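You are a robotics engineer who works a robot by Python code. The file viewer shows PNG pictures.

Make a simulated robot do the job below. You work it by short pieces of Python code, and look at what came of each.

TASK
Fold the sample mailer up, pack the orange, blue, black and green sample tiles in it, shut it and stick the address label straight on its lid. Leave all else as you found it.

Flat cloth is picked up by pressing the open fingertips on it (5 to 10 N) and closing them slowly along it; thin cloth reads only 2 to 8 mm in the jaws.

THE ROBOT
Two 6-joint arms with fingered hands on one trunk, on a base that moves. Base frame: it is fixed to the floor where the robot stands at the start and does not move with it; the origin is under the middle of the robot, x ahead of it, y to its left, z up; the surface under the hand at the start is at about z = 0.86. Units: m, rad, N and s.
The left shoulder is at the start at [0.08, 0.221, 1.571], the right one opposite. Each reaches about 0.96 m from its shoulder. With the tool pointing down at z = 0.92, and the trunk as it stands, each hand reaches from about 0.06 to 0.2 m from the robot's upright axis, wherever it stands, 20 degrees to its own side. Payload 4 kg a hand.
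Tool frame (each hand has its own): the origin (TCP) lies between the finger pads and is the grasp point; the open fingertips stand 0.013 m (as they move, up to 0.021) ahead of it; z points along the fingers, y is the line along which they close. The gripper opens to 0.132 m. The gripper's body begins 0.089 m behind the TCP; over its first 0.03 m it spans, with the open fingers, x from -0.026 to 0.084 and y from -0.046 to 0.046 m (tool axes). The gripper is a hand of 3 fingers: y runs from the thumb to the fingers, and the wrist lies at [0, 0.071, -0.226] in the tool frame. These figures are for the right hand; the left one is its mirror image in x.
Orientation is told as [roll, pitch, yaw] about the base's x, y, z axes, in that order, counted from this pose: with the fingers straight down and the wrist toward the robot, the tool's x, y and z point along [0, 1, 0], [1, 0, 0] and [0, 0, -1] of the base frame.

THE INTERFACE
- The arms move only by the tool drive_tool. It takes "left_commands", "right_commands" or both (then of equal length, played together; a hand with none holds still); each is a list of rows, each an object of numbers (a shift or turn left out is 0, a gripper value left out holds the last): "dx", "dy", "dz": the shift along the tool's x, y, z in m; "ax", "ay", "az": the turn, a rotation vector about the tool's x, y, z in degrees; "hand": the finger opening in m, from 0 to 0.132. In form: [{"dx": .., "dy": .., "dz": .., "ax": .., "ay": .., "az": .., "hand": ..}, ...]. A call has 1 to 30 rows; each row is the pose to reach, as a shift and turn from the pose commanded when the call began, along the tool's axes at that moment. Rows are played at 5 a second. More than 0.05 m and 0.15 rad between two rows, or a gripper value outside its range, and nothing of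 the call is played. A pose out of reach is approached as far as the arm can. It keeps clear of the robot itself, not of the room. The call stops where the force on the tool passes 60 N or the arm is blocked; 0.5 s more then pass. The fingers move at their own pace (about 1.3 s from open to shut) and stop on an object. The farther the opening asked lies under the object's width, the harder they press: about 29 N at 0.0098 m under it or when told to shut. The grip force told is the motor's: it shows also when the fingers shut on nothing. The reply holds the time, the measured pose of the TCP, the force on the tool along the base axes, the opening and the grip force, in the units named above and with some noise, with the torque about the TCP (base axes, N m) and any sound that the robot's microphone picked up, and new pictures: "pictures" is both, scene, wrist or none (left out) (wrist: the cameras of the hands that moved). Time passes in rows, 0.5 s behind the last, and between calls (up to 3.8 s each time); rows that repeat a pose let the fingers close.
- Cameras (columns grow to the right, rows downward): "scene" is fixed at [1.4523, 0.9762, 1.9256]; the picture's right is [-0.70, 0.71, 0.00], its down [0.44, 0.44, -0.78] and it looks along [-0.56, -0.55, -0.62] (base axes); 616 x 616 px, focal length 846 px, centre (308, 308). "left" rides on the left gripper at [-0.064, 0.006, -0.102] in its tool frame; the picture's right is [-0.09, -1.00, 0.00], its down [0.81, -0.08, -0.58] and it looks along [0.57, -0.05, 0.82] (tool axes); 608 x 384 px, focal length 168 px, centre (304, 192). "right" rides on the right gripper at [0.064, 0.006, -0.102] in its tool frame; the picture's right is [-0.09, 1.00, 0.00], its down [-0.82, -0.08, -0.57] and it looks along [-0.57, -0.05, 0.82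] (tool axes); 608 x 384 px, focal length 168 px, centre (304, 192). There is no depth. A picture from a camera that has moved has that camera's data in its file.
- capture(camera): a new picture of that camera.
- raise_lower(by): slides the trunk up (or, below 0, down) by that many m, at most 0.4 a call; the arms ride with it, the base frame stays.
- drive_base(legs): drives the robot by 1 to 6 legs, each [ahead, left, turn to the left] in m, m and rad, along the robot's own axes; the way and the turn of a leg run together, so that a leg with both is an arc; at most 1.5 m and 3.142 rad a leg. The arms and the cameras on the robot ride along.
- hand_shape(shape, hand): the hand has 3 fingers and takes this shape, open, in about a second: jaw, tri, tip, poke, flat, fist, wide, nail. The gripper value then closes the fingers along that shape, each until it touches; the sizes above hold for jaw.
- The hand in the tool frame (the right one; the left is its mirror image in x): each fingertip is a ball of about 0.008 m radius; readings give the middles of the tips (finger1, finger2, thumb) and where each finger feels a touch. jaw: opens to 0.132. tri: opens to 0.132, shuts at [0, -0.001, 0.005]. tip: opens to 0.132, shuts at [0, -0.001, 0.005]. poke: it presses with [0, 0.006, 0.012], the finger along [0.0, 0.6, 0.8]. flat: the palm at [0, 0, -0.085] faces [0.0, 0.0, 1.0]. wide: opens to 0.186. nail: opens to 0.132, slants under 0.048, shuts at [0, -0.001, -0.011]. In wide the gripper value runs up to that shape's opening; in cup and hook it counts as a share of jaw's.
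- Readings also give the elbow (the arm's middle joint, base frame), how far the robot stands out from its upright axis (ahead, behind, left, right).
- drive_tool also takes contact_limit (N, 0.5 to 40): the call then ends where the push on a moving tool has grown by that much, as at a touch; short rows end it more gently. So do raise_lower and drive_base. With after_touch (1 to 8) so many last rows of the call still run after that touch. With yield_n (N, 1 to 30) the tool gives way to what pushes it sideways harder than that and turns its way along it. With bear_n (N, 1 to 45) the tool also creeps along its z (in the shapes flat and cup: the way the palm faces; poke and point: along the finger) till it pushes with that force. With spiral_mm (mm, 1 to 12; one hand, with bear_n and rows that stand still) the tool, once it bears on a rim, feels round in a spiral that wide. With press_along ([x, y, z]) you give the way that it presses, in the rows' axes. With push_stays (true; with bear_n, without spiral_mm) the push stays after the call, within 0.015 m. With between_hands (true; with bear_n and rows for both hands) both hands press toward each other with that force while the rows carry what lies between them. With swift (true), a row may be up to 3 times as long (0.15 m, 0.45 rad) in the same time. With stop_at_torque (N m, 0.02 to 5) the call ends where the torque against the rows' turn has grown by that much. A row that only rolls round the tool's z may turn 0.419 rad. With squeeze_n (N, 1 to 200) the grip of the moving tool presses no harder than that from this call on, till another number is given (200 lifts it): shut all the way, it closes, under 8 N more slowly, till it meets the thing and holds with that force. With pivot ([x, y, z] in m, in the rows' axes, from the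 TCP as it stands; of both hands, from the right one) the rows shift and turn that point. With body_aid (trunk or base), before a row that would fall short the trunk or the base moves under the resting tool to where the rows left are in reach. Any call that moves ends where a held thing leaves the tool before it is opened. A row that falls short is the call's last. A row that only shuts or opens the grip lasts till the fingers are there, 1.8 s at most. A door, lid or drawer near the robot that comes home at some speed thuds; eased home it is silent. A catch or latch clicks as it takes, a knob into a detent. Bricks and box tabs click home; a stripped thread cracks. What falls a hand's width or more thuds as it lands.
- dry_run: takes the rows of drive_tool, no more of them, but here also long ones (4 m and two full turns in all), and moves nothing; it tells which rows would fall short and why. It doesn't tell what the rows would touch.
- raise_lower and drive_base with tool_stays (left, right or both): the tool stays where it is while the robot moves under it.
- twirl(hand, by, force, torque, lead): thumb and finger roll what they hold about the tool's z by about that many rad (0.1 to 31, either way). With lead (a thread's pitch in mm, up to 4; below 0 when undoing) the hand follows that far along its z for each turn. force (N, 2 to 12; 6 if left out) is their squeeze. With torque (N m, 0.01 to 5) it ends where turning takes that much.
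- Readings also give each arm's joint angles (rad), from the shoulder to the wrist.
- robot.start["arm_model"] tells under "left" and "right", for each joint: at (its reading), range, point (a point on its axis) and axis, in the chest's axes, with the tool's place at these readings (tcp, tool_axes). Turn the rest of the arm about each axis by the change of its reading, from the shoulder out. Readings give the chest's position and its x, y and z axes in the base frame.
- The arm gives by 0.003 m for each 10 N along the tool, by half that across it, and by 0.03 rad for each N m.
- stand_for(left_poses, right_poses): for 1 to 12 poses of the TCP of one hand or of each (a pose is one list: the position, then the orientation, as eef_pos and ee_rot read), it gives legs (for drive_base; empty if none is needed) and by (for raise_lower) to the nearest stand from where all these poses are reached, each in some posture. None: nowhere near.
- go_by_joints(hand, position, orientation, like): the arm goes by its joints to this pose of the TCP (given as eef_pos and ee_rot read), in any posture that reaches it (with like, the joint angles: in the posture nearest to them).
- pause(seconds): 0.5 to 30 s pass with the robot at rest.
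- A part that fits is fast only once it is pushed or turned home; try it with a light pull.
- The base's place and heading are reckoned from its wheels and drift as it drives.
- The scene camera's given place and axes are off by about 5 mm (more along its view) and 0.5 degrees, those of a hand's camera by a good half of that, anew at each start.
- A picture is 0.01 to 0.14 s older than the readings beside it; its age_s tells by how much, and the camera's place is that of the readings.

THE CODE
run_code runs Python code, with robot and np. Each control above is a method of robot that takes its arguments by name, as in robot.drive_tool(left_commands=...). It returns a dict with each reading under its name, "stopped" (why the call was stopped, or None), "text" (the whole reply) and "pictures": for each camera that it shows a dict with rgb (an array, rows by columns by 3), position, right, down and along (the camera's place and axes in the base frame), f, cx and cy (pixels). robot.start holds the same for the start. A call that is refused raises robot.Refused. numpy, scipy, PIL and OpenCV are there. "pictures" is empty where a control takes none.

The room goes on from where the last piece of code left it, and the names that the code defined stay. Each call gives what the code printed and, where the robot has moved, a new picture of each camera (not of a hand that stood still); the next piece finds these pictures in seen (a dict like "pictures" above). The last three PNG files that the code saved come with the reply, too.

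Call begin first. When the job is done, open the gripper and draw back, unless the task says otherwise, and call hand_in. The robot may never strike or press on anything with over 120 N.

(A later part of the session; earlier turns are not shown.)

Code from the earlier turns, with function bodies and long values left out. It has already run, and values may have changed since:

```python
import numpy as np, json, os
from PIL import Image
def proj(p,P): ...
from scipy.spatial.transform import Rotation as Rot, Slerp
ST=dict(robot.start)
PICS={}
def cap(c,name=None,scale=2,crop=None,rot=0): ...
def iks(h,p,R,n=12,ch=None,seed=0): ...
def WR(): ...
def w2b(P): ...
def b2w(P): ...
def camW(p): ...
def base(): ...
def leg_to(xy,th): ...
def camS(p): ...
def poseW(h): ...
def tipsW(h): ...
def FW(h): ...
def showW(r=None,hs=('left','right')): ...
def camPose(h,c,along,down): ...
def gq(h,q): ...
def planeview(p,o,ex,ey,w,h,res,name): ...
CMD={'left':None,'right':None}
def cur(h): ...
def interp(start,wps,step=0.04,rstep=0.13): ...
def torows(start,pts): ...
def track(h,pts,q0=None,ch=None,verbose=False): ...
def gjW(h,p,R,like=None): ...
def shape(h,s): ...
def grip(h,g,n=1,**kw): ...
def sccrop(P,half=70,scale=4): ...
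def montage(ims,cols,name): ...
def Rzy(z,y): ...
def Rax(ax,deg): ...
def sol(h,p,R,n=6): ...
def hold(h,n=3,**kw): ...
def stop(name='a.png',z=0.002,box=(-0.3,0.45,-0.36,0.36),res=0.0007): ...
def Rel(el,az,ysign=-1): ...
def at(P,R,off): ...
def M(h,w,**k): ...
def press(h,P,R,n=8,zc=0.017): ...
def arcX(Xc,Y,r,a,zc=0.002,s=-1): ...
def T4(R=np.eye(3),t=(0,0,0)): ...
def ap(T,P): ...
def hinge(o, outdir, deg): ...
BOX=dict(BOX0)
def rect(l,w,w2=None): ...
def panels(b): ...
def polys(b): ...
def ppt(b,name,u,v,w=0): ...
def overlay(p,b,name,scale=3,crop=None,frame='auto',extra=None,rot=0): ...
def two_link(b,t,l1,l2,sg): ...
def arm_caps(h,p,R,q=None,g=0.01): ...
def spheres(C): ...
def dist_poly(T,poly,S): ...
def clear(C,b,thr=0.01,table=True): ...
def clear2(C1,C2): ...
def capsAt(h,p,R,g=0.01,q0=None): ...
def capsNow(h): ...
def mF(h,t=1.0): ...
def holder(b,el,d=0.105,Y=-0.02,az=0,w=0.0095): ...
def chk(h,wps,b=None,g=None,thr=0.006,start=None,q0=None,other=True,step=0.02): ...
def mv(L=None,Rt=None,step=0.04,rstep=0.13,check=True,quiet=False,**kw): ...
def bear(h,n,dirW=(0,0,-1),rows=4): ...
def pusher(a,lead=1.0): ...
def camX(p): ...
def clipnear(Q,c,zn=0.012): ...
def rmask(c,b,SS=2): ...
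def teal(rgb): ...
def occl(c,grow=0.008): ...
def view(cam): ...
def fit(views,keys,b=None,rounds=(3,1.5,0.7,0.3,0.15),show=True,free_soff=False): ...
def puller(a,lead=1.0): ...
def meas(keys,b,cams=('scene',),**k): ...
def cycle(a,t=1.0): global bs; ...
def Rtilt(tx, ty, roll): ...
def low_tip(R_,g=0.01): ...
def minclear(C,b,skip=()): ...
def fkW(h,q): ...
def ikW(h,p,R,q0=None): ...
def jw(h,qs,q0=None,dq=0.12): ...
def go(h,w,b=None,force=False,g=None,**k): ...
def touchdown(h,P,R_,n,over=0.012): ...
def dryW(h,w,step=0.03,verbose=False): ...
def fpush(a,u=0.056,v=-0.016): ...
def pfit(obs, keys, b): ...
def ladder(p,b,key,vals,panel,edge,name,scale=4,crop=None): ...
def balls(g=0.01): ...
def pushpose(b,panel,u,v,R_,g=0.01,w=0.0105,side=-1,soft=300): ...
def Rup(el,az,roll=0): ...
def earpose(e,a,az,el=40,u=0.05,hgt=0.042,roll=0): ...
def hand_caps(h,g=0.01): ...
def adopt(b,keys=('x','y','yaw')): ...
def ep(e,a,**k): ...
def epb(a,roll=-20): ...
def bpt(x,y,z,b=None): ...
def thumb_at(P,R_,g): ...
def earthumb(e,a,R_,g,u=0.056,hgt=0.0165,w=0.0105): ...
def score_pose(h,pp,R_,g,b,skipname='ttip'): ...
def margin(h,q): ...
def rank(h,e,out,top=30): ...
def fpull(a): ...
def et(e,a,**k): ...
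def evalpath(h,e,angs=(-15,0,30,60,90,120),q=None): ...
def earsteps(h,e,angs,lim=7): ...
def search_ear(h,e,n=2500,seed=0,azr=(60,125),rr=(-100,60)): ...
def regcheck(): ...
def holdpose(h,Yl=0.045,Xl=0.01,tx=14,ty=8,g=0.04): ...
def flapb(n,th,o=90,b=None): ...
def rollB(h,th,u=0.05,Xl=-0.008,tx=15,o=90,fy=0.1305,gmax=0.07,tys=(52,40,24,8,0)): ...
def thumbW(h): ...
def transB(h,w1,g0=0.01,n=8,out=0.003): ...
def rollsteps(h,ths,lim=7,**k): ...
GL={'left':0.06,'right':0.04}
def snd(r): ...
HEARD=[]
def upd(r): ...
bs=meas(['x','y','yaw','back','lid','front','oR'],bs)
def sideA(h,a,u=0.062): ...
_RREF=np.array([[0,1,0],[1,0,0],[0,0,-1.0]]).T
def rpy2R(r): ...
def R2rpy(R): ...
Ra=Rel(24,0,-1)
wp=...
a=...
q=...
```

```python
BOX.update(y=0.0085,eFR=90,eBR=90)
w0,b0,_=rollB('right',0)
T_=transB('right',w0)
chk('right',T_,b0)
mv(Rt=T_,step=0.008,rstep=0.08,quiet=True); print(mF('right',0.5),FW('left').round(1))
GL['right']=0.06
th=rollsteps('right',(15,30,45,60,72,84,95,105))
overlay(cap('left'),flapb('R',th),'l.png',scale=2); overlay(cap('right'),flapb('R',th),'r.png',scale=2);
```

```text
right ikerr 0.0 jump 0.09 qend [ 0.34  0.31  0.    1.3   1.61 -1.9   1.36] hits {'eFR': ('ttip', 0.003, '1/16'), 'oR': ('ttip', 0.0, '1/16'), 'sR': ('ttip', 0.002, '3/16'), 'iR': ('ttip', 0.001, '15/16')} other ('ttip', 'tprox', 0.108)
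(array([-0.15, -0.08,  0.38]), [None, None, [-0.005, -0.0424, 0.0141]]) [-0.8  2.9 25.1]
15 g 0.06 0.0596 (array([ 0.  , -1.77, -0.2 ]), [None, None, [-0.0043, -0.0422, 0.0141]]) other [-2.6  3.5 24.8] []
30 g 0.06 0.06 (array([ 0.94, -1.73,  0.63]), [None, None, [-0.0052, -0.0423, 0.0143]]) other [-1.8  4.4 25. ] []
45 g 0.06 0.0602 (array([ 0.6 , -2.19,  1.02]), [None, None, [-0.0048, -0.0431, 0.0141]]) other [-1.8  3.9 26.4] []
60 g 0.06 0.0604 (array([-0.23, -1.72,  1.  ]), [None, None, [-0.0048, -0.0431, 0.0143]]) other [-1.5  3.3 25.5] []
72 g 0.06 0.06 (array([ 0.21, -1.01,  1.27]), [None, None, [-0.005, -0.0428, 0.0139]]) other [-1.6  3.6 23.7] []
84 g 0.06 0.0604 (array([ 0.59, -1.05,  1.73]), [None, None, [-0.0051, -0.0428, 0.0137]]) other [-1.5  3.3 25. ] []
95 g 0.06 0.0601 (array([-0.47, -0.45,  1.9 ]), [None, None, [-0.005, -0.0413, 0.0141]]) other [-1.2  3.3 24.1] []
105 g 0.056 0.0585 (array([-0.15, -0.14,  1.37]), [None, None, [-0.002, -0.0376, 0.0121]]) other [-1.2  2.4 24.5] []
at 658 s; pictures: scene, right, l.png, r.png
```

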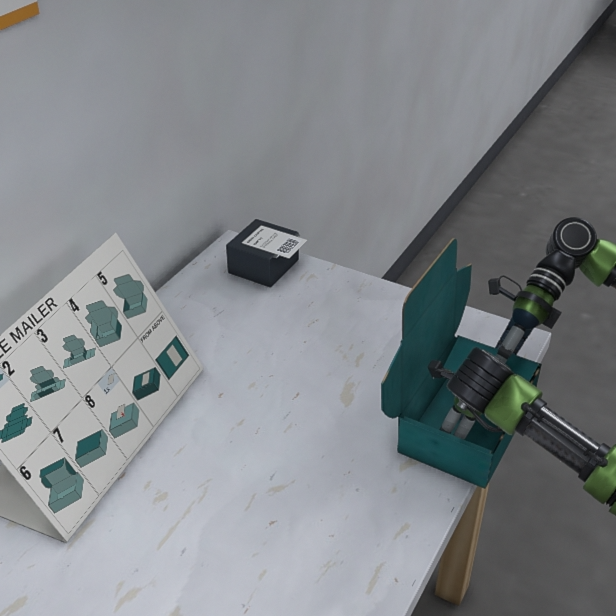

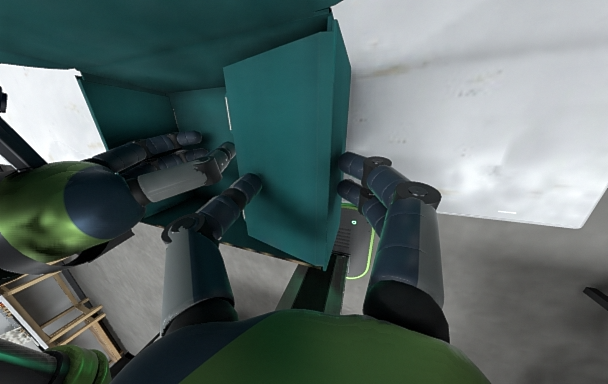

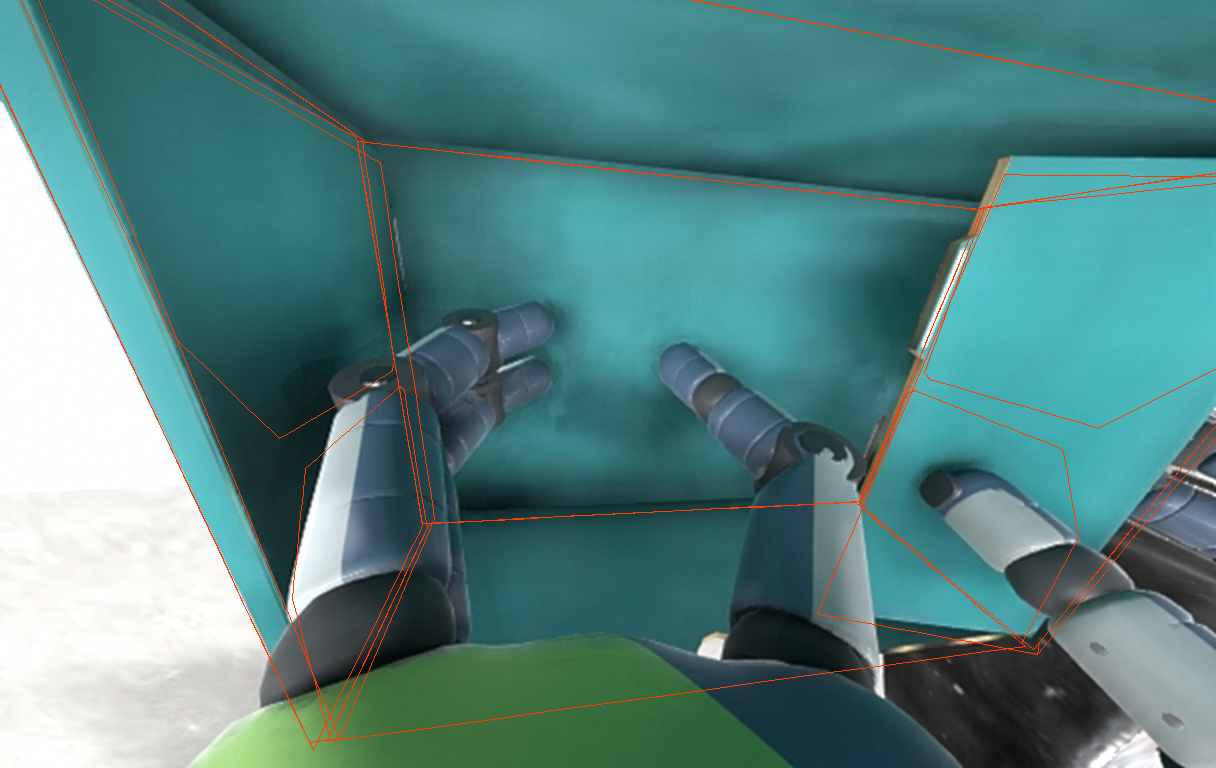

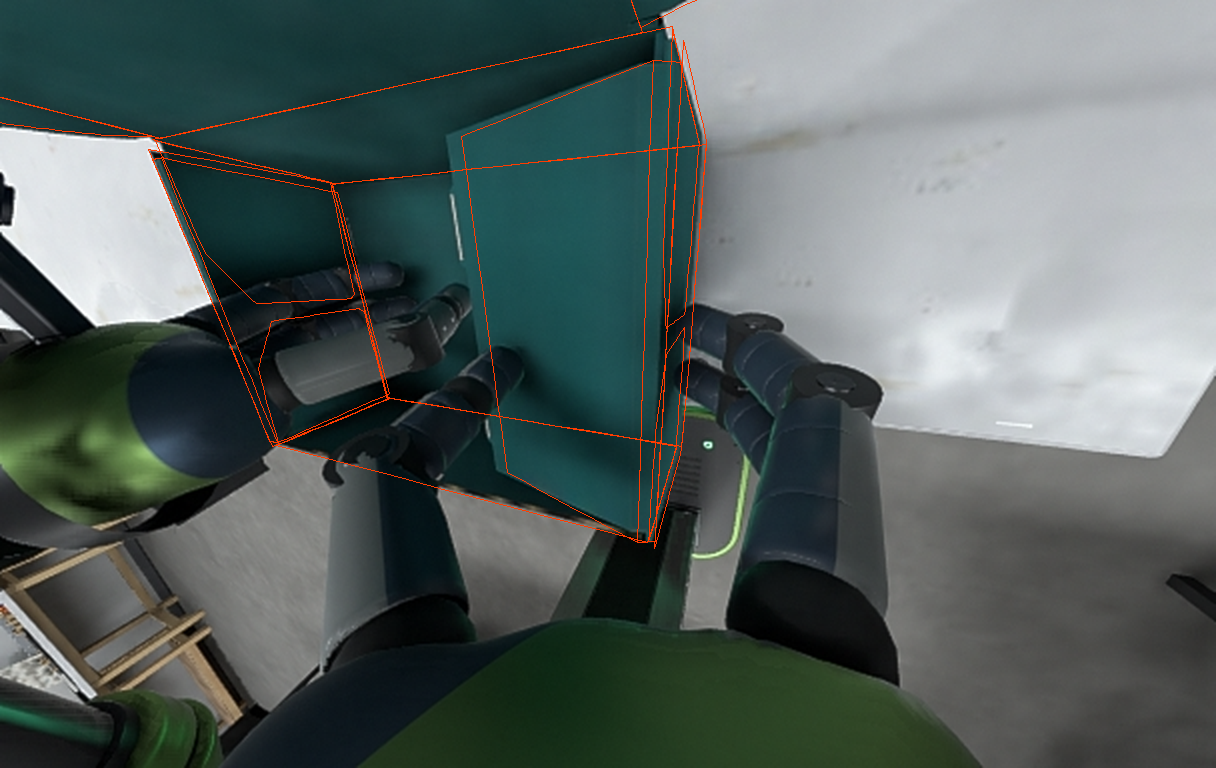

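```python
BOX['y']=0.0095
th=rollsteps('right',(118,130,142,154,165,173,180),lim=11)
r=grip('right',0.0,4); print(ST['right_finger_gap'],ST['right_grip_force'],r.get('right_touch'),FW('right').round(1))
print(mF('right',1.0), HEARD)
overlay(cap('left'),None,'l.png',scale=2);
```

```text
118 g 0.056 0.055 (array([-0.23,  0.23,  1.58]), [None, None, [-0.0019, -0.0321, 0.0104]]) other [-1.9  3.2 23.5] []
130 g 0.048 0.0456 (array([ 0.54, -1.78,  2.46]), [[0.012, 0.0242, 0.006], [-0.0117, 0.0241, 0.0057], [-0.0017, -0.0256, 0.0088]]) other [-0.3  3.1 24.3] []
142 g 0.041 0.04 (array([ 0.23, -1.06,  2.98]), [[0.011, 0.021, 0.0061], [-0.0119, 0.0204, 0.0065], [-0.0009, -0.0216, 0.0068]]) other [-0.6  1.7 23.9] []
154 g 0.034 0.0304 (array([ 0.5 , -2.67,  2.86]), [[0.0108, 0.0168, 0.0065], [-0.0124, 0.0175, 0.0058], [-0.0007, -0.017, 0.0066]]) other [-1.4  3.9 25.1] []
165 g 0.025 0.0265 (array([ 1.23, -0.88,  3.08]), [[0.0107, 0.0125, 0.0042], [-0.0124, 0.0129, 0.0043], [-0.0012, -0.0126, 0.004]]) other [-0.9  2.1 25.2] []
173 g 0.019 0.0237 (array([0.13, 2.59, 7.2 ]), [[0.0112, 0.0116, 0.0037], [-0.0116, 0.0126, 0.0036], [0.0, -0.0123, 0.0043]]) other [-0.6  2.9 24.5] []
180 g 0.013 0.0237 (array([0.6 , 7.23, 9.06]), [[0.012, 0.0105, 0.0038], [-0.012, 0.0102, 0.0045], [0.0002, -0.0118, 0.0034]]) other [-0.9  0.5 23.2] []
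halt
0.0232 29.2 [[0.0115, 0.01, 0.0037], [-0.0123, 0.0095, 0.0042], [-0.0003, -0.0106, 0.0029]] [0.9 4.7 7.3]
(array([1.1 , 4.53, 6.8 ]), [[0.0118, 0.01, 0.0039], [-0.0122, 0.01, 0.0034], [0.0, -0.0104, 0.0026]]) []
at 670 s; pictures: scene, right, l.png
```

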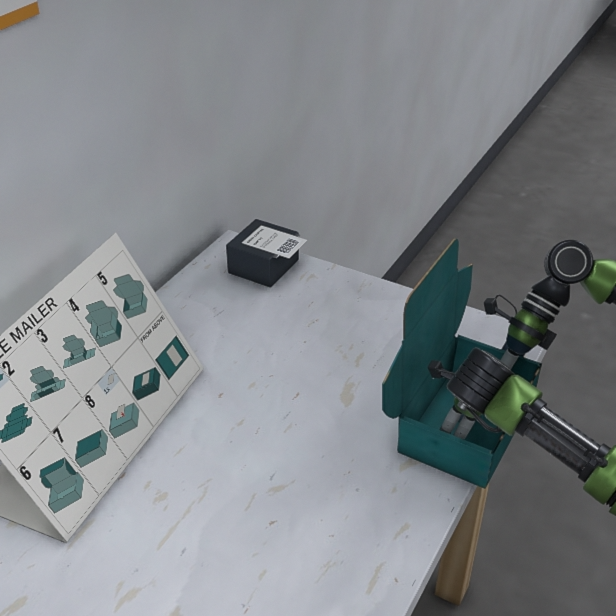

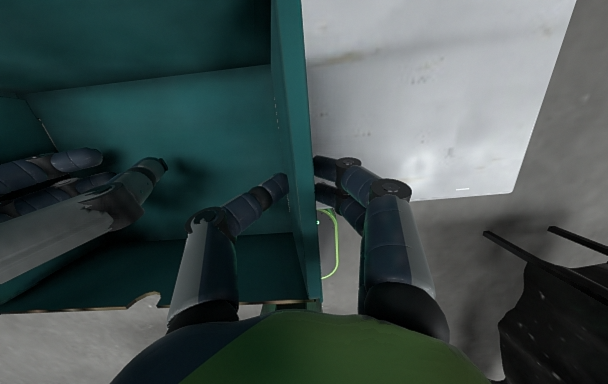

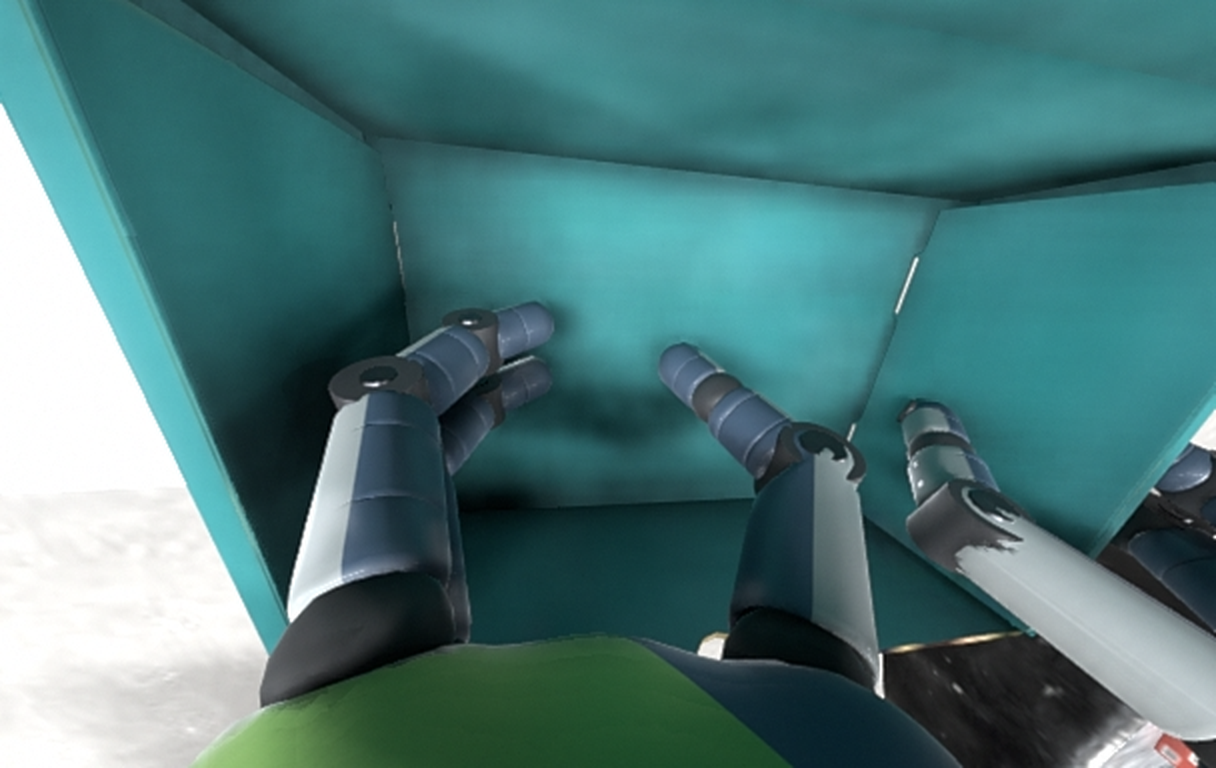

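```python
P,R_=cur('right'); print(P,poseW('right')[0])
for dz in (0.0015,0.003,0.0045):
    r=M('right',[(P+[0,0,dz],R_)],step=0.002,quiet=True); F=mF('right',0.6); print(dz,F,ST['right_finger_gap'],FW('left').round(1))
    if HEARD or F[0][2]<-3: break
overlay(cap('left'),None,'l.png',scale=2);
```

```text
[-0.17203528 -0.10675     0.0333637 ] [-0.17111475 -0.10396397  0.0358    ]
0.0015 (array([1.33, 1.98, 4.36]), [[0.0115, 0.0086, 0.0037], [-0.0129, 0.0103, 0.0029], [0.0, -0.0081, 0.0017]]) 0.0219 [-1.5  1.2 24.6]
0.003 (array([1.84, 1.71, 1.7 ]), [[0.0119, 0.0079, 0.0038], [-0.0123, 0.0072, 0.0028], [0.0001, -0.0066, 0.0004]]) 0.0208 [-1.2  2.2 25.1]
0.0045 (array([ 2.83, -1.13, -0.31]), [[0.0114, 0.0056, 0.0016], [-0.012, 0.0049, 0.0036], [0.0003, -0.0044, 0.0012]]) 0.0157 [-1.7  1.9 26.3]
at 675 s; pictures: scene, right, l.png
```

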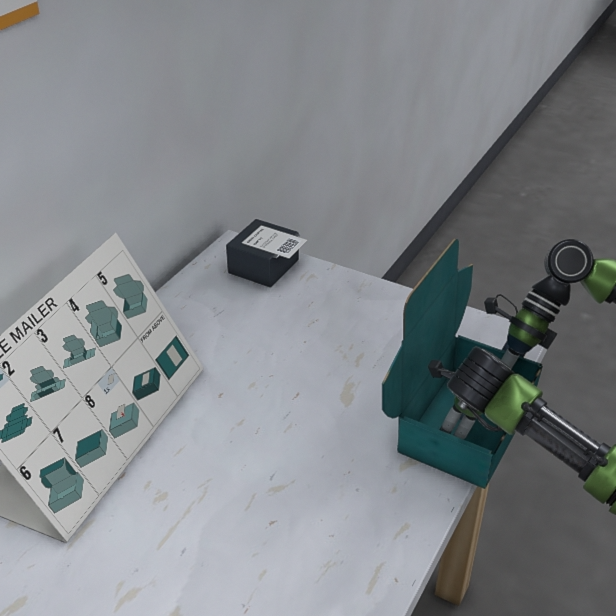

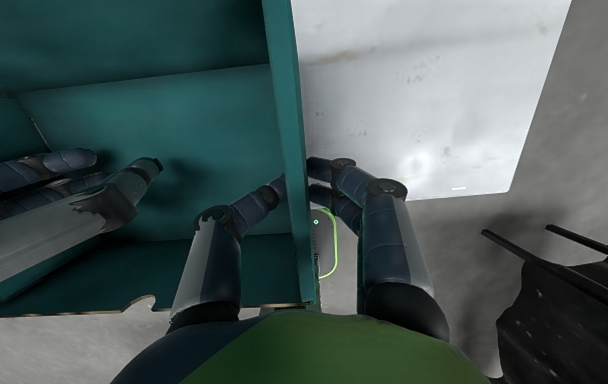

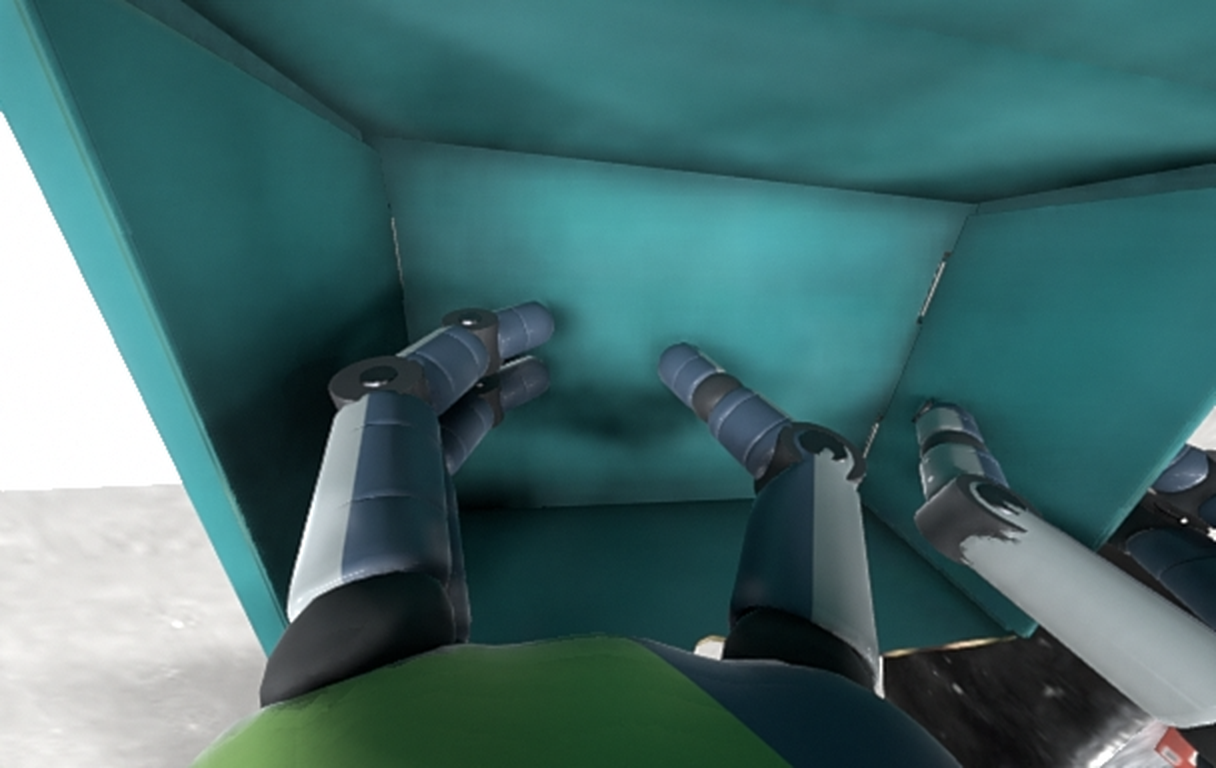

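```python
print(mF('right',1.0),ST['right_finger_gap'],HEARD)
r=M('right',[(P+[0,0,0.002],R_)],step=0.002,quiet=True); print(mF('right',1.0),ST['right_finger_gap'],HEARD)
overlay(cap('left'),None,'l.png',scale=5,crop=(380,80,580,280));
```

```text
(array([ 1.39, -2.33, -0.09]), [[0.0115, 0.0057, 0.002], [-0.0122, 0.0054, 0.0033], [-0.0002, -0.0045, 0.0016]]) 0.0149 []
(array([ 0.05, -3.6 ,  2.48]), [[0.0121, 0.0055, 0.0018], [-0.0121, 0.005, 0.0027], [-0.0005, -0.0038, 0.001]]) 0.015 []
at 678 s; pictures: scene, l.png
```

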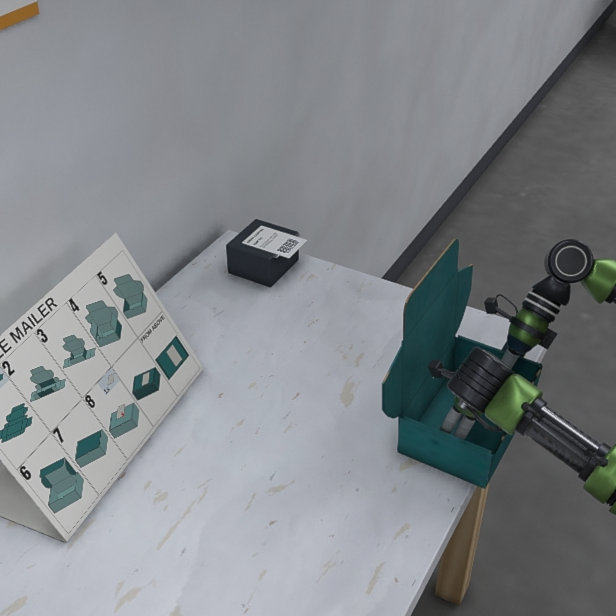

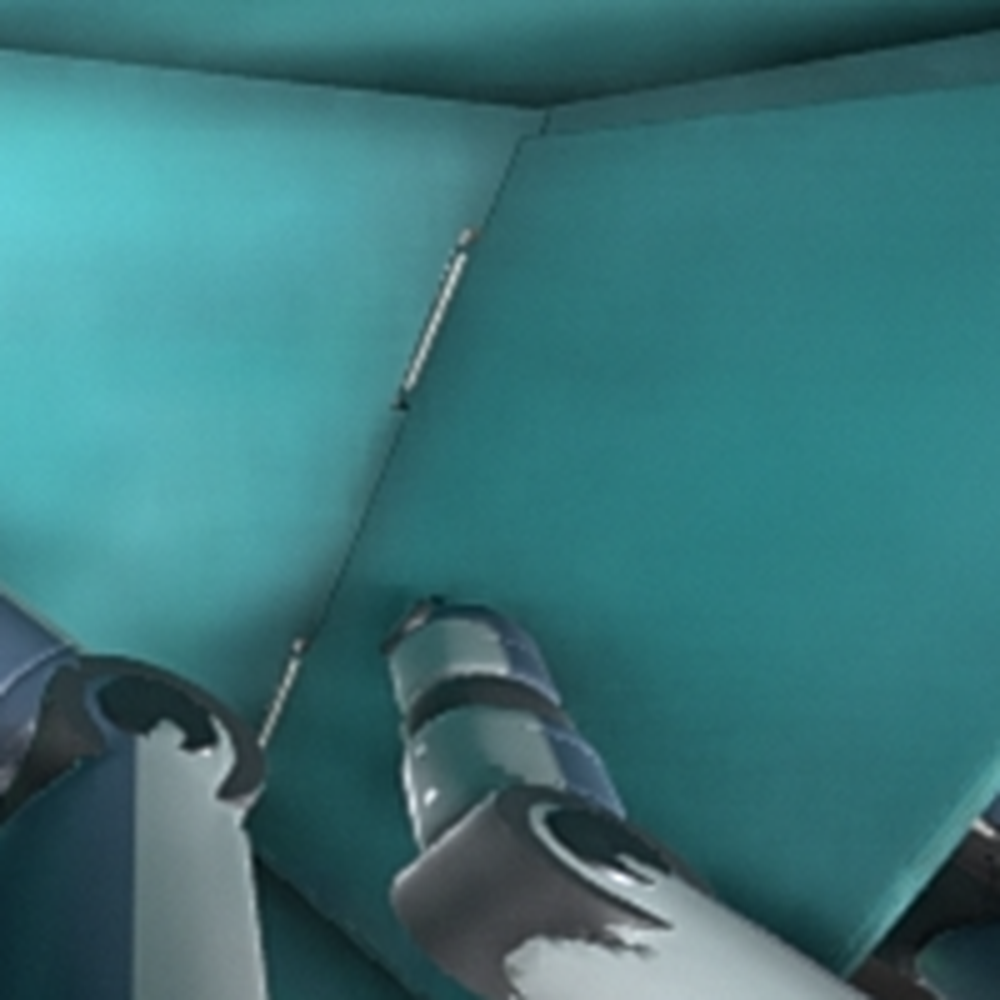

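```python
_cap0=cap
def cap(c,name=None,scale=2,crop=None,rot=0):
    r=robot.capture(camera=c); p=r['pictures'][c]; PICS[c]=p
    if 'heard' in r: HEARD.append((r.get('time_s'),r['heard'])); print('HEARD (capture)',r['heard'])
    if name:
        im=Image.fromarray(p['rgb'])
        if crop: im=im.crop(crop)
        im=im.resize((int(im.width*scale),int(im.height*scale)),Image.LANCZOS)
        if rot: im=im.rotate(rot,expand=True)
        im.save(name)
    return p
print(robot.capture(camera='left')['text'][:400])
for d in ([0,-0.002,0.0],[0,-0.003,-0.0015]):
    r=M('right',[(P+d,R_)],step=0.002,quiet=True); print(mF('right',0.8),ST['right_finger_gap'],HEARD)
overlay(cap('left'),None,'l.png',scale=5,crop=(380,80,580,280));
```

```text
taken
(array([-0.47,  0.31,  6.58]), [[0.0119, 0.0048, 0.0017], [-0.0122, 0.0049, 0.0029], [-0.0004, -0.0037, 0.0015]]) 0.015 []
(array([-1.31,  0.7 , 10.2 ]), [[0.0114, 0.0049, 0.0023], [-0.0121, 0.0048, 0.0032], [-0.0002, -0.0046, 0.0012]]) 0.0149 []
at 680 s; pictures: scene, l.png
```

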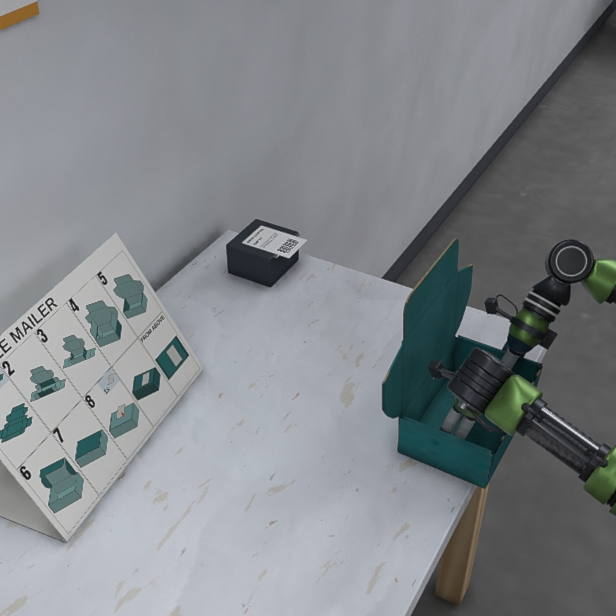

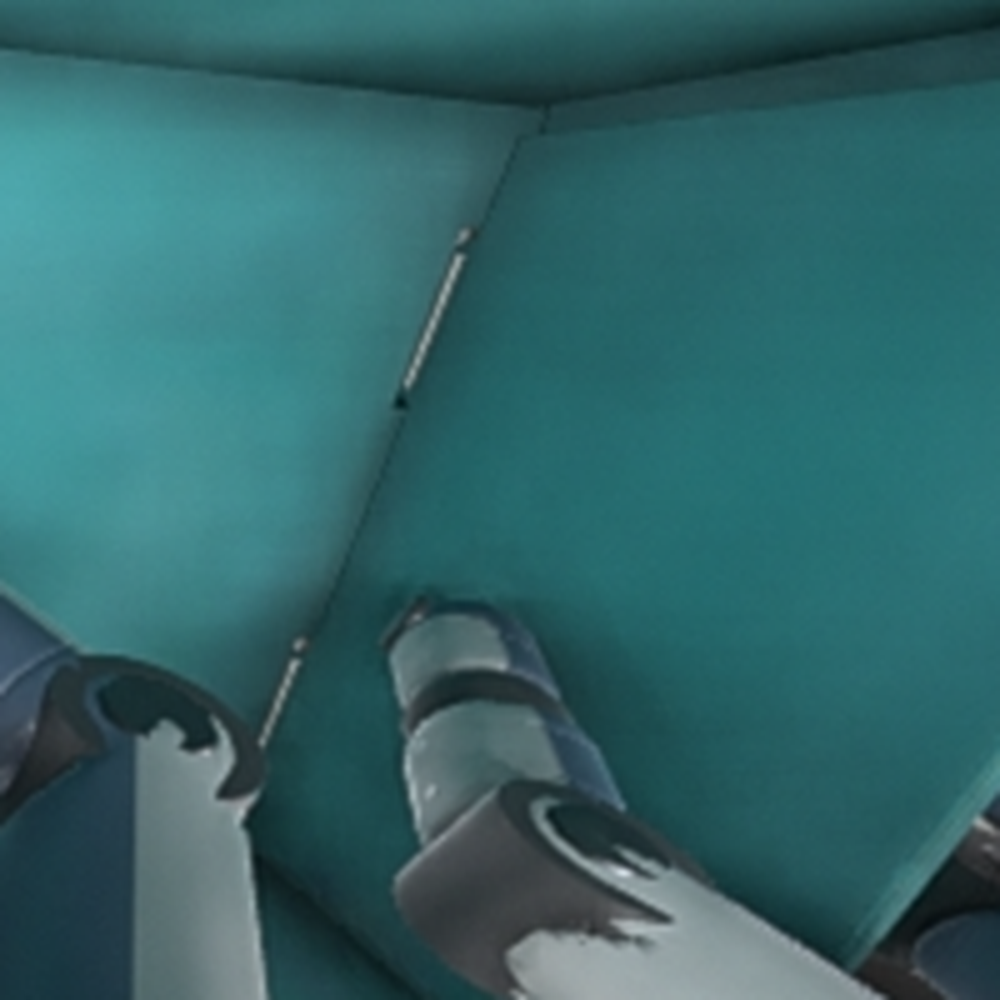

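```python
M('right',[(P+[0,-0.002,0.003],R_)],step=0.002,quiet=True)
grip('right',0.045,3); BOX.update(oR=90,sR=90,iR=90); bs.update(oR=90,sR=90,iR=90,eFR=90,eBR=90)
P,R_=poseW('right'); CMD['right']=None
go('right',[(P+[-0.025,0,0.09],R_),(P+[-0.05,-0.08,0.12],R_)],quiet=True)
overlay(cap('left'),None,'l0.png',scale=5,crop=(380,80,580,280))
P,R_=poseW('left'); CMD['left']=None
M('left',[(P+[0,0,0.012],R_)],step=0.004,quiet=True)
Rm=Rtilt(12,0,90); Pm=bpt(0.0,0.004,0.036)
go('left',[(Pm,Rm)],quiet=True)
p=cap('left'); 
c=camW(p); ims=[]
for s_ in (1,-1):
    u,v=proj(c,bpt(0.0,s_*0.111,0.003)); ims.append(overlay(p,None,None,scale=6,crop=(int(u)-50,int(v)-80,int(u)+50,int(v)+70)))
im=Image.new('RGB',(1200,900)); im.paste(ims[0],(0,0)); im.paste(ims[1],(600,0)); im.save('l.png'); print(HEARD)
```

```text
HEARD 683.4 click, click, click, click
right ikerr 0.0 jump 0.05 qend [ 0.14  0.12  0.    2.12  0.79 -1.94  1.76] hits {} other ('tprox', 'tprox', 0.041)
left ikerr 0.0 jump 0.09 qend [-0.33  0.25  0.    1.57  0.61 -1.42  1.84] hits {} other ('palm', 'tprox', 0.1)
[(683.4, 'click, click, click, click')]
at 687 s; pictures: scene, right, left, l0.png, l.png
```

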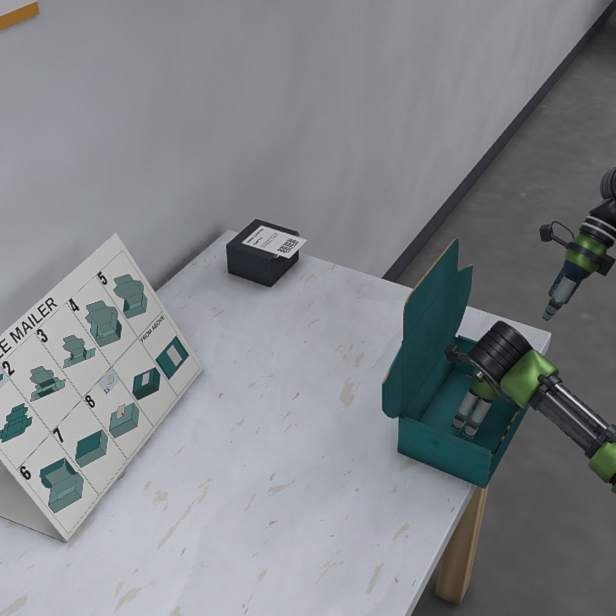

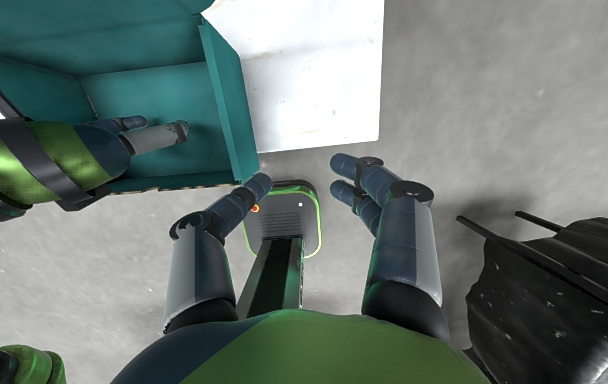

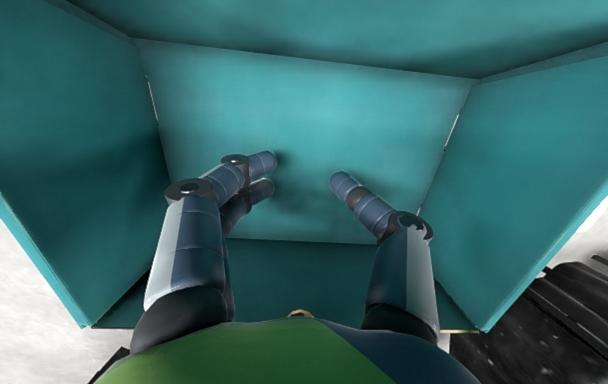

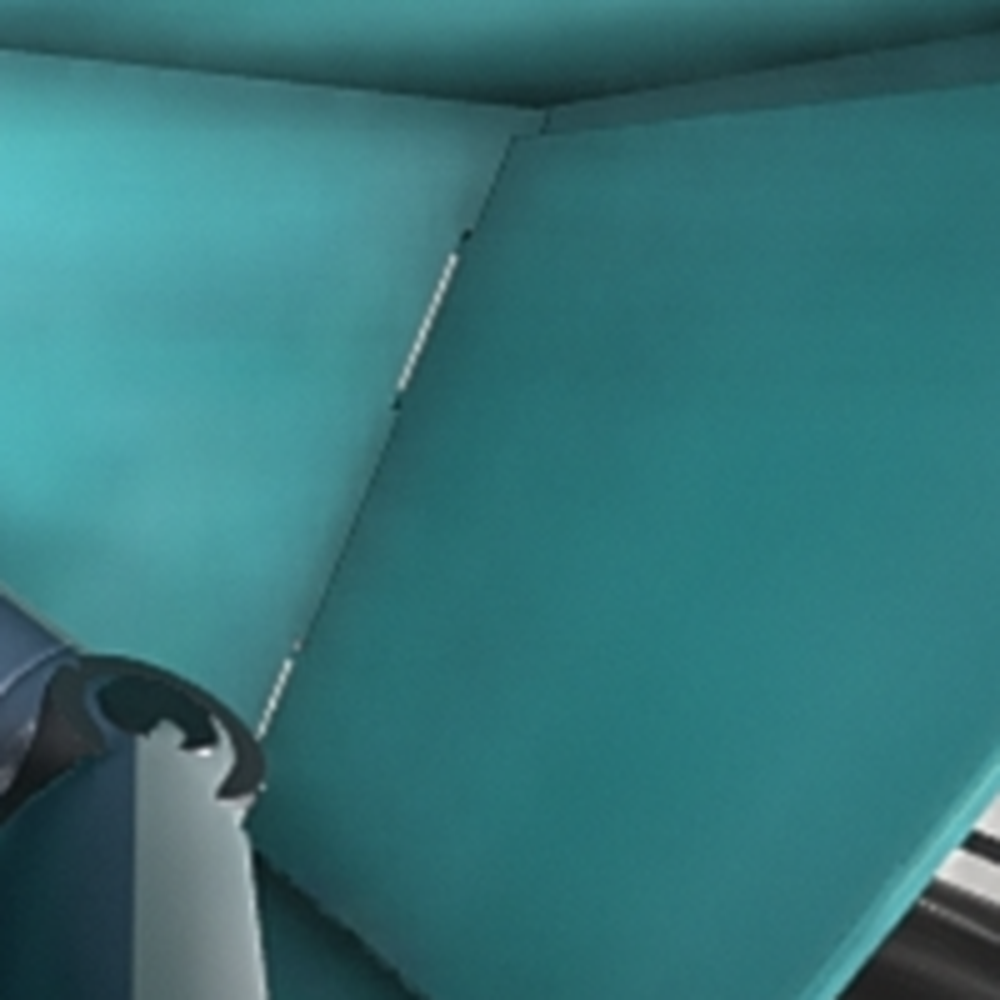

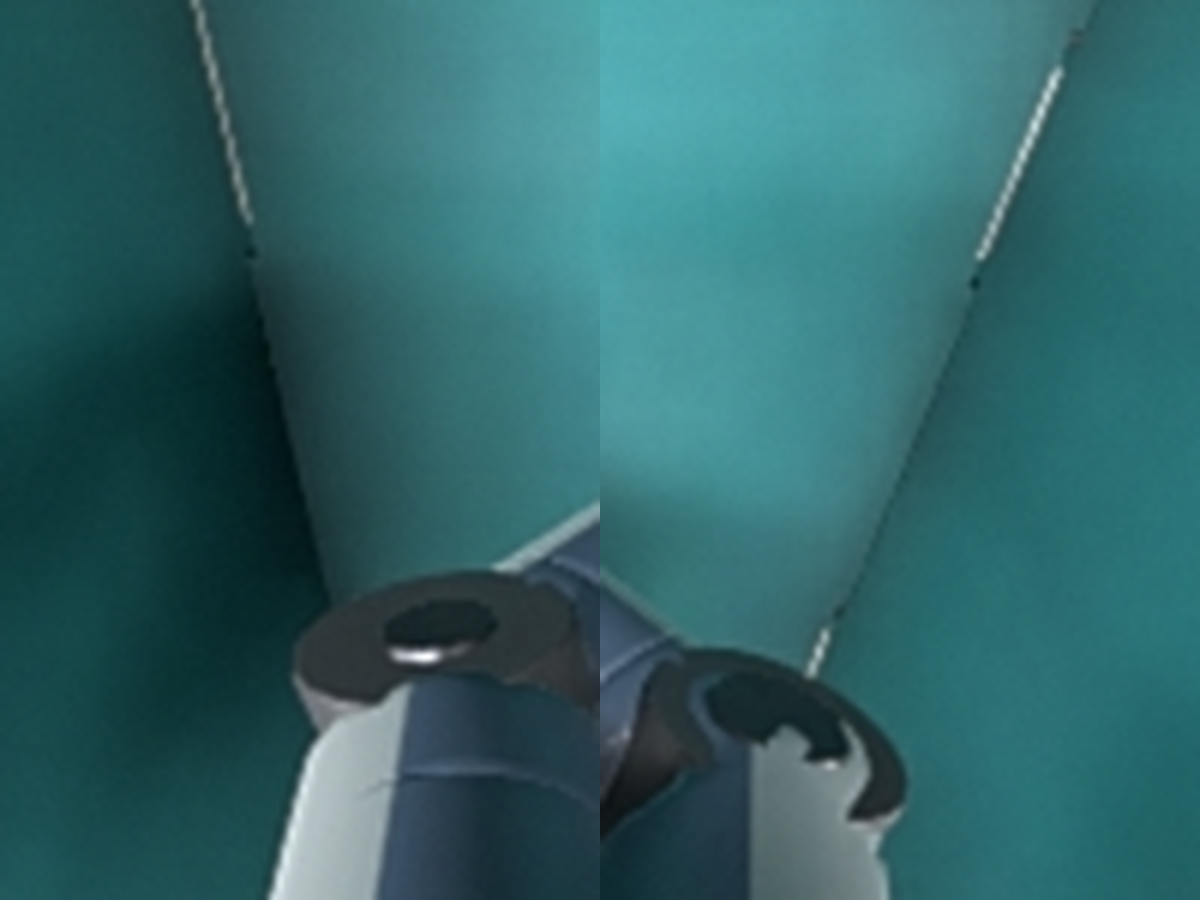

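```python
P,R_=cur('left')
go('left',[(P+[-0.025,0,0.085],R_),(P+[-0.06,0.16,0.11],R_)],quiet=True)
def avgcap(c,n=3):
    ps=[cap(c) for _ in range(n)]; p=dict(ps[-1]); p['rgb']=np.mean([q_['rgb'].astype(float) for q_ in ps],0).round().astype(np.uint8); return p
Rm=Rtilt(12,0,-90); Pm=bpt(-0.022,0.006,0.04)
grip('right',0.02)
go('right',[(Pm+[-0.02,0,0.085],Rm),(Pm,Rm)],quiet=True)
p=avgcap('right'); c=camW(p); ims=[]
for s_ in (1,-1):
    u,v=proj(c,bpt(0.0,s_*0.111,0.003)); ims.append(overlay(p,None,None,scale=6,crop=(int(u)-50,int(v)-85,int(u)+50,int(v)+85)))
im=Image.new('RGB',(1200,1020)); im.paste(ims[0],(0,0)); im.paste(ims[1],(600,0)); im.save('r.png'); print(HEARD)
```

```text
left ikerr 0.0 jump 0.07 qend [ 0.02  0.14  0.    2.07  0.76 -1.91  1.83] hits {} other ('tprox', 'tprox', 0.085)
right ikerr 0.0 jump 0.06 qend [-0.34  0.19  0.    1.67  0.58 -1.42  1.9 ] hits {} other ('tprox', 'tprox', 0.04)
[(683.4, 'click, click, click, click')]
at 694 s; pictures: scene, right, left, r.png
```

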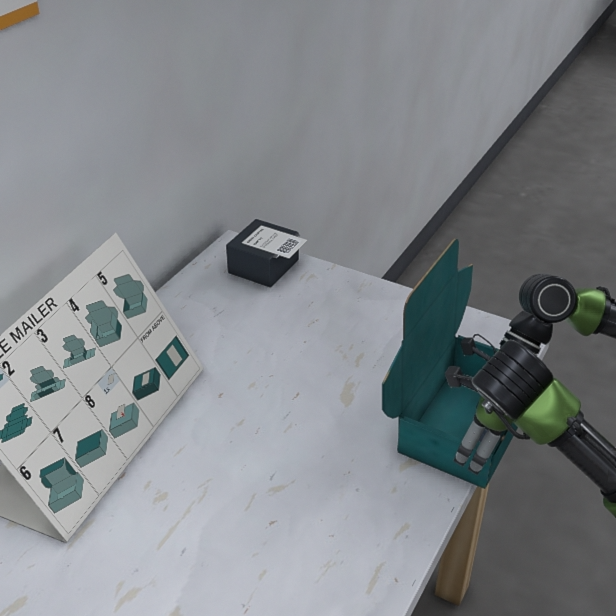

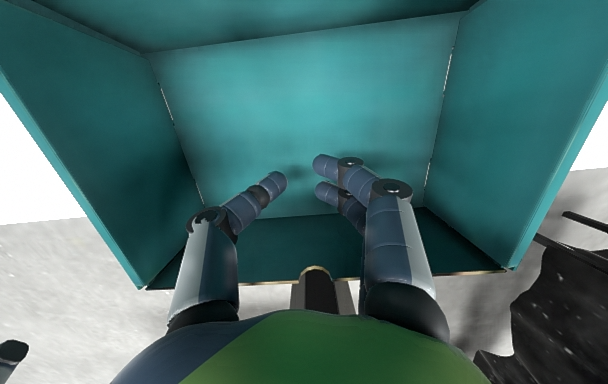

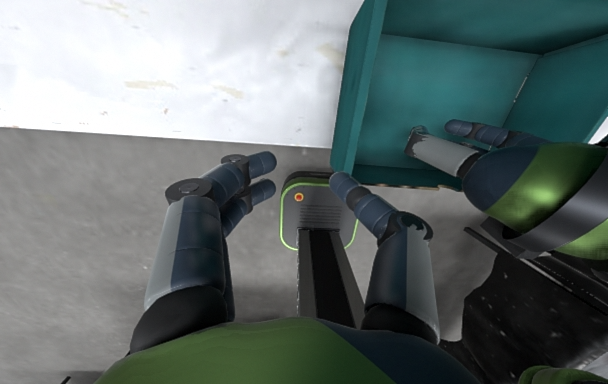

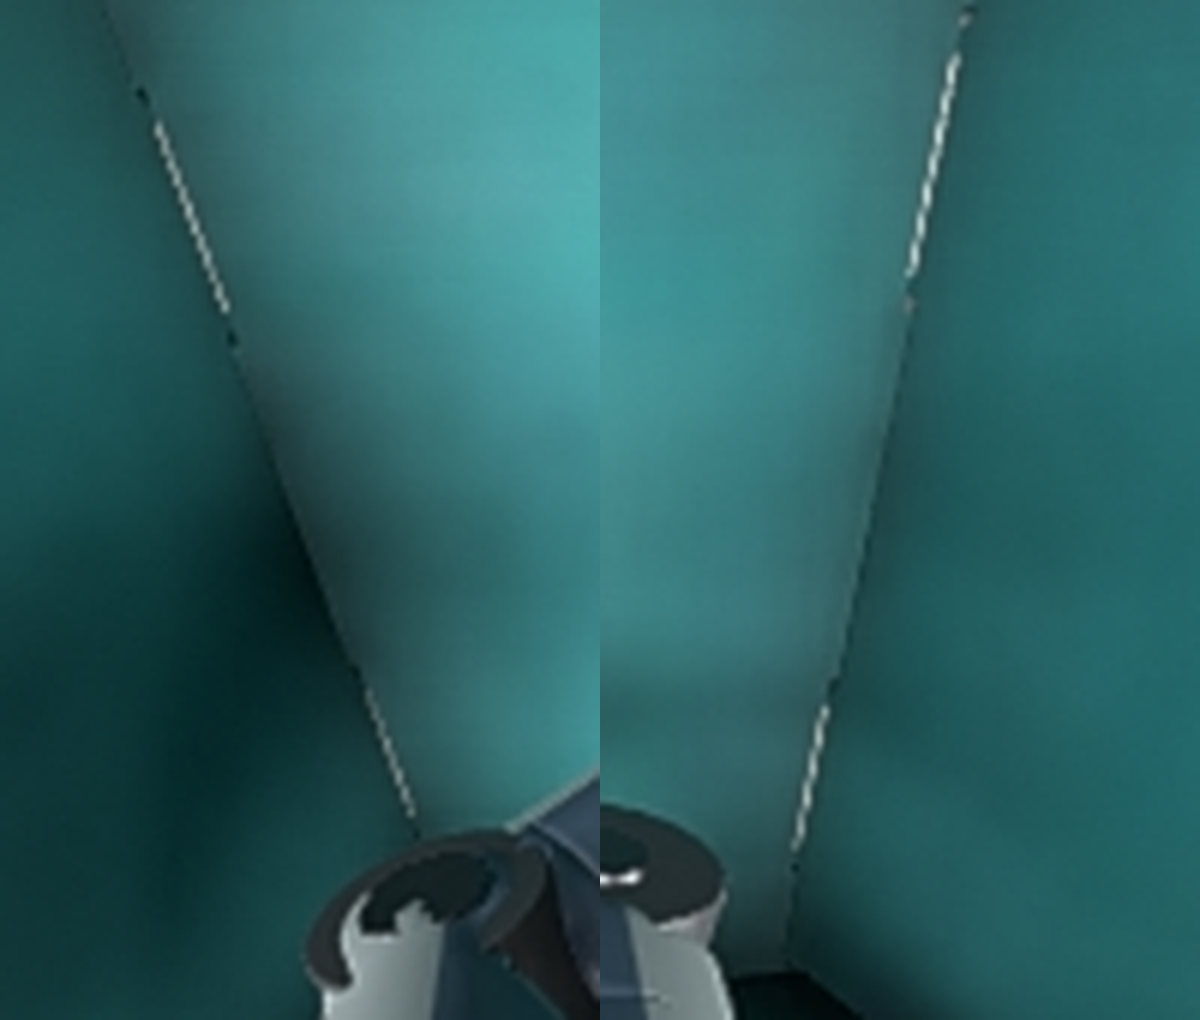

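```python
P,R_=cur('right')
Rg=Rtilt(12,0,-90)
Pg=bpt(-0.01,-0.115,0.05)
go('right',[(P+[-0.01,0,0.08],R_,0.045),(Pg+[-0.015,0,0.07],Rg,0.045)],quiet=True)
go('right',[(Pg,Rg,0.045)],step=0.02,quiet=True)
Pl,Rl=cur('left'); go('left',[(Pl+[0,0.10,0.0],Rl)],quiet=True)
r=grip('right',0.0,4,squeeze_n=15); print(r.get('right_touch'),ST['right_finger_gap'],FW('right').round(1))
D=np.array([0.075,0.04,0.0])
r=M('right',[(Pg+D,Rg)],step=0.008,quiet=True); print(FW('right').round(1))
grip('right',0.045,3,squeeze_n=200)
BOX.update(x=BOX['x']+D[0],y=BOX['y']+D[1]); bs.update(x=bs['x']+D[0],y=bs['y']+D[1])
go('right',[(Pg+D+[-0.015,0,0.07],Rg),(Pg+D+[-0.10,-0.12,0.09],Rg)],quiet=True)
bs=meas(['x','y','yaw','back','lid','front'],bs)
overlay(PICS['scene'],bs,'s.png',scale=4,crop=(280,200,560,520));
```

```text
right ikerr 0.0 jump 0.04 qend [-0.07  0.17  0.    1.93  0.69 -1.77  1.84] hits {} other ('tprox', 'tprox', 0.038)
right ikerr 0.0 jump 0.05 qend [-0.07  0.15  0.    1.75  0.68 -1.61  1.71] hits {} other ('tprox', 'tprox', 0.157)
left ikerr 0.0081 jump 0.06 qend [ 0.27  0.15  0.    2.03  0.83 -2.01  1.66] hits {} other ('tprox', 'palm', 0.187)
Traceback (most recent call last):
  File "code124", line 6, in <module>
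    Pl,Rl=cur('left'); go('left',[(Pl+[0,0.10,0.0],Rl)],quiet=True)
                       ~~^^^^^^^^^^^^^^^^^^^^^^^^^^^^^^^^^^^^^^^^^^
  File "code56", line 18, in go
    raise RuntimeError('chk')
RuntimeError: chk
at 697 s; pictures: scene, right
```

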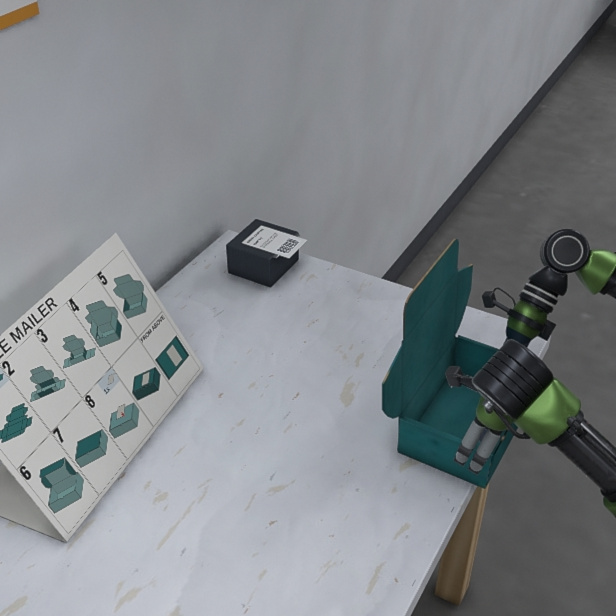

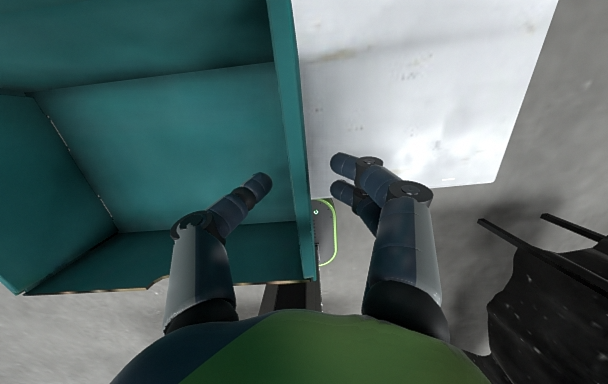

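```python
Pl,Rl=cur('left'); go('left',[(Pl+[0,0.14,0.0],Rtilt(32,0,90))],quiet=True)
r=grip('right',0.0,4,squeeze_n=15); print(r.get('right_touch'),ST['right_finger_gap'],FW('right').round(1))
D=np.array([0.075,0.04,0.0])
r=M('right',[(Pg+D,Rg)],step=0.008,quiet=True); print(FW('right').round(1))
grip('right',0.045,3,squeeze_n=200)
BOX.update(x=BOX['x']+D[0],y=BOX['y']+D[1]); bs.update(x=bs['x']+D[0],y=bs['y']+D[1])
go('right',[(Pg+D+[-0.015,0,0.07],Rg),(Pg+D+[-0.10,-0.12,0.09],Rtilt(30,0,-90))],quiet=True)
bs=meas(['x','y','yaw','back','lid','front'],bs)
overlay(PICS['scene'],bs,'s.png',scale=4,crop=(280,200,560,520));
```

```text
left ikerr 0.0 jump 0.08 qend [ 0.44  0.01  0.    2.12  0.91 -1.85  1.3 ] hits {} other ('tprox', 'palm', 0.188)
[[0.0106, 0.0055, 0.0046], [-0.0125, 0.0062, 0.0055], [-0.0002, -0.003, 0.0041]] 0.0051 [ 0.5 -0.1  0.9]
[-0.3  0.4  0.5]
right ikerr 0.0 jump 0.08 qend [ 0.15 -0.02  0.    2.15  0.76 -1.67  1.51] hits {} other ('tprox', 'tprox', 0.279)
cost 664 -> 242 {'x': np.float64(-0.083), 'y': np.float64(0.0488), 'yaw': 1.0, 'back': 86.7, 'lid': -0.4, 'front': 98.5}
at 708 s; pictures: scene, right, left, s.png
```

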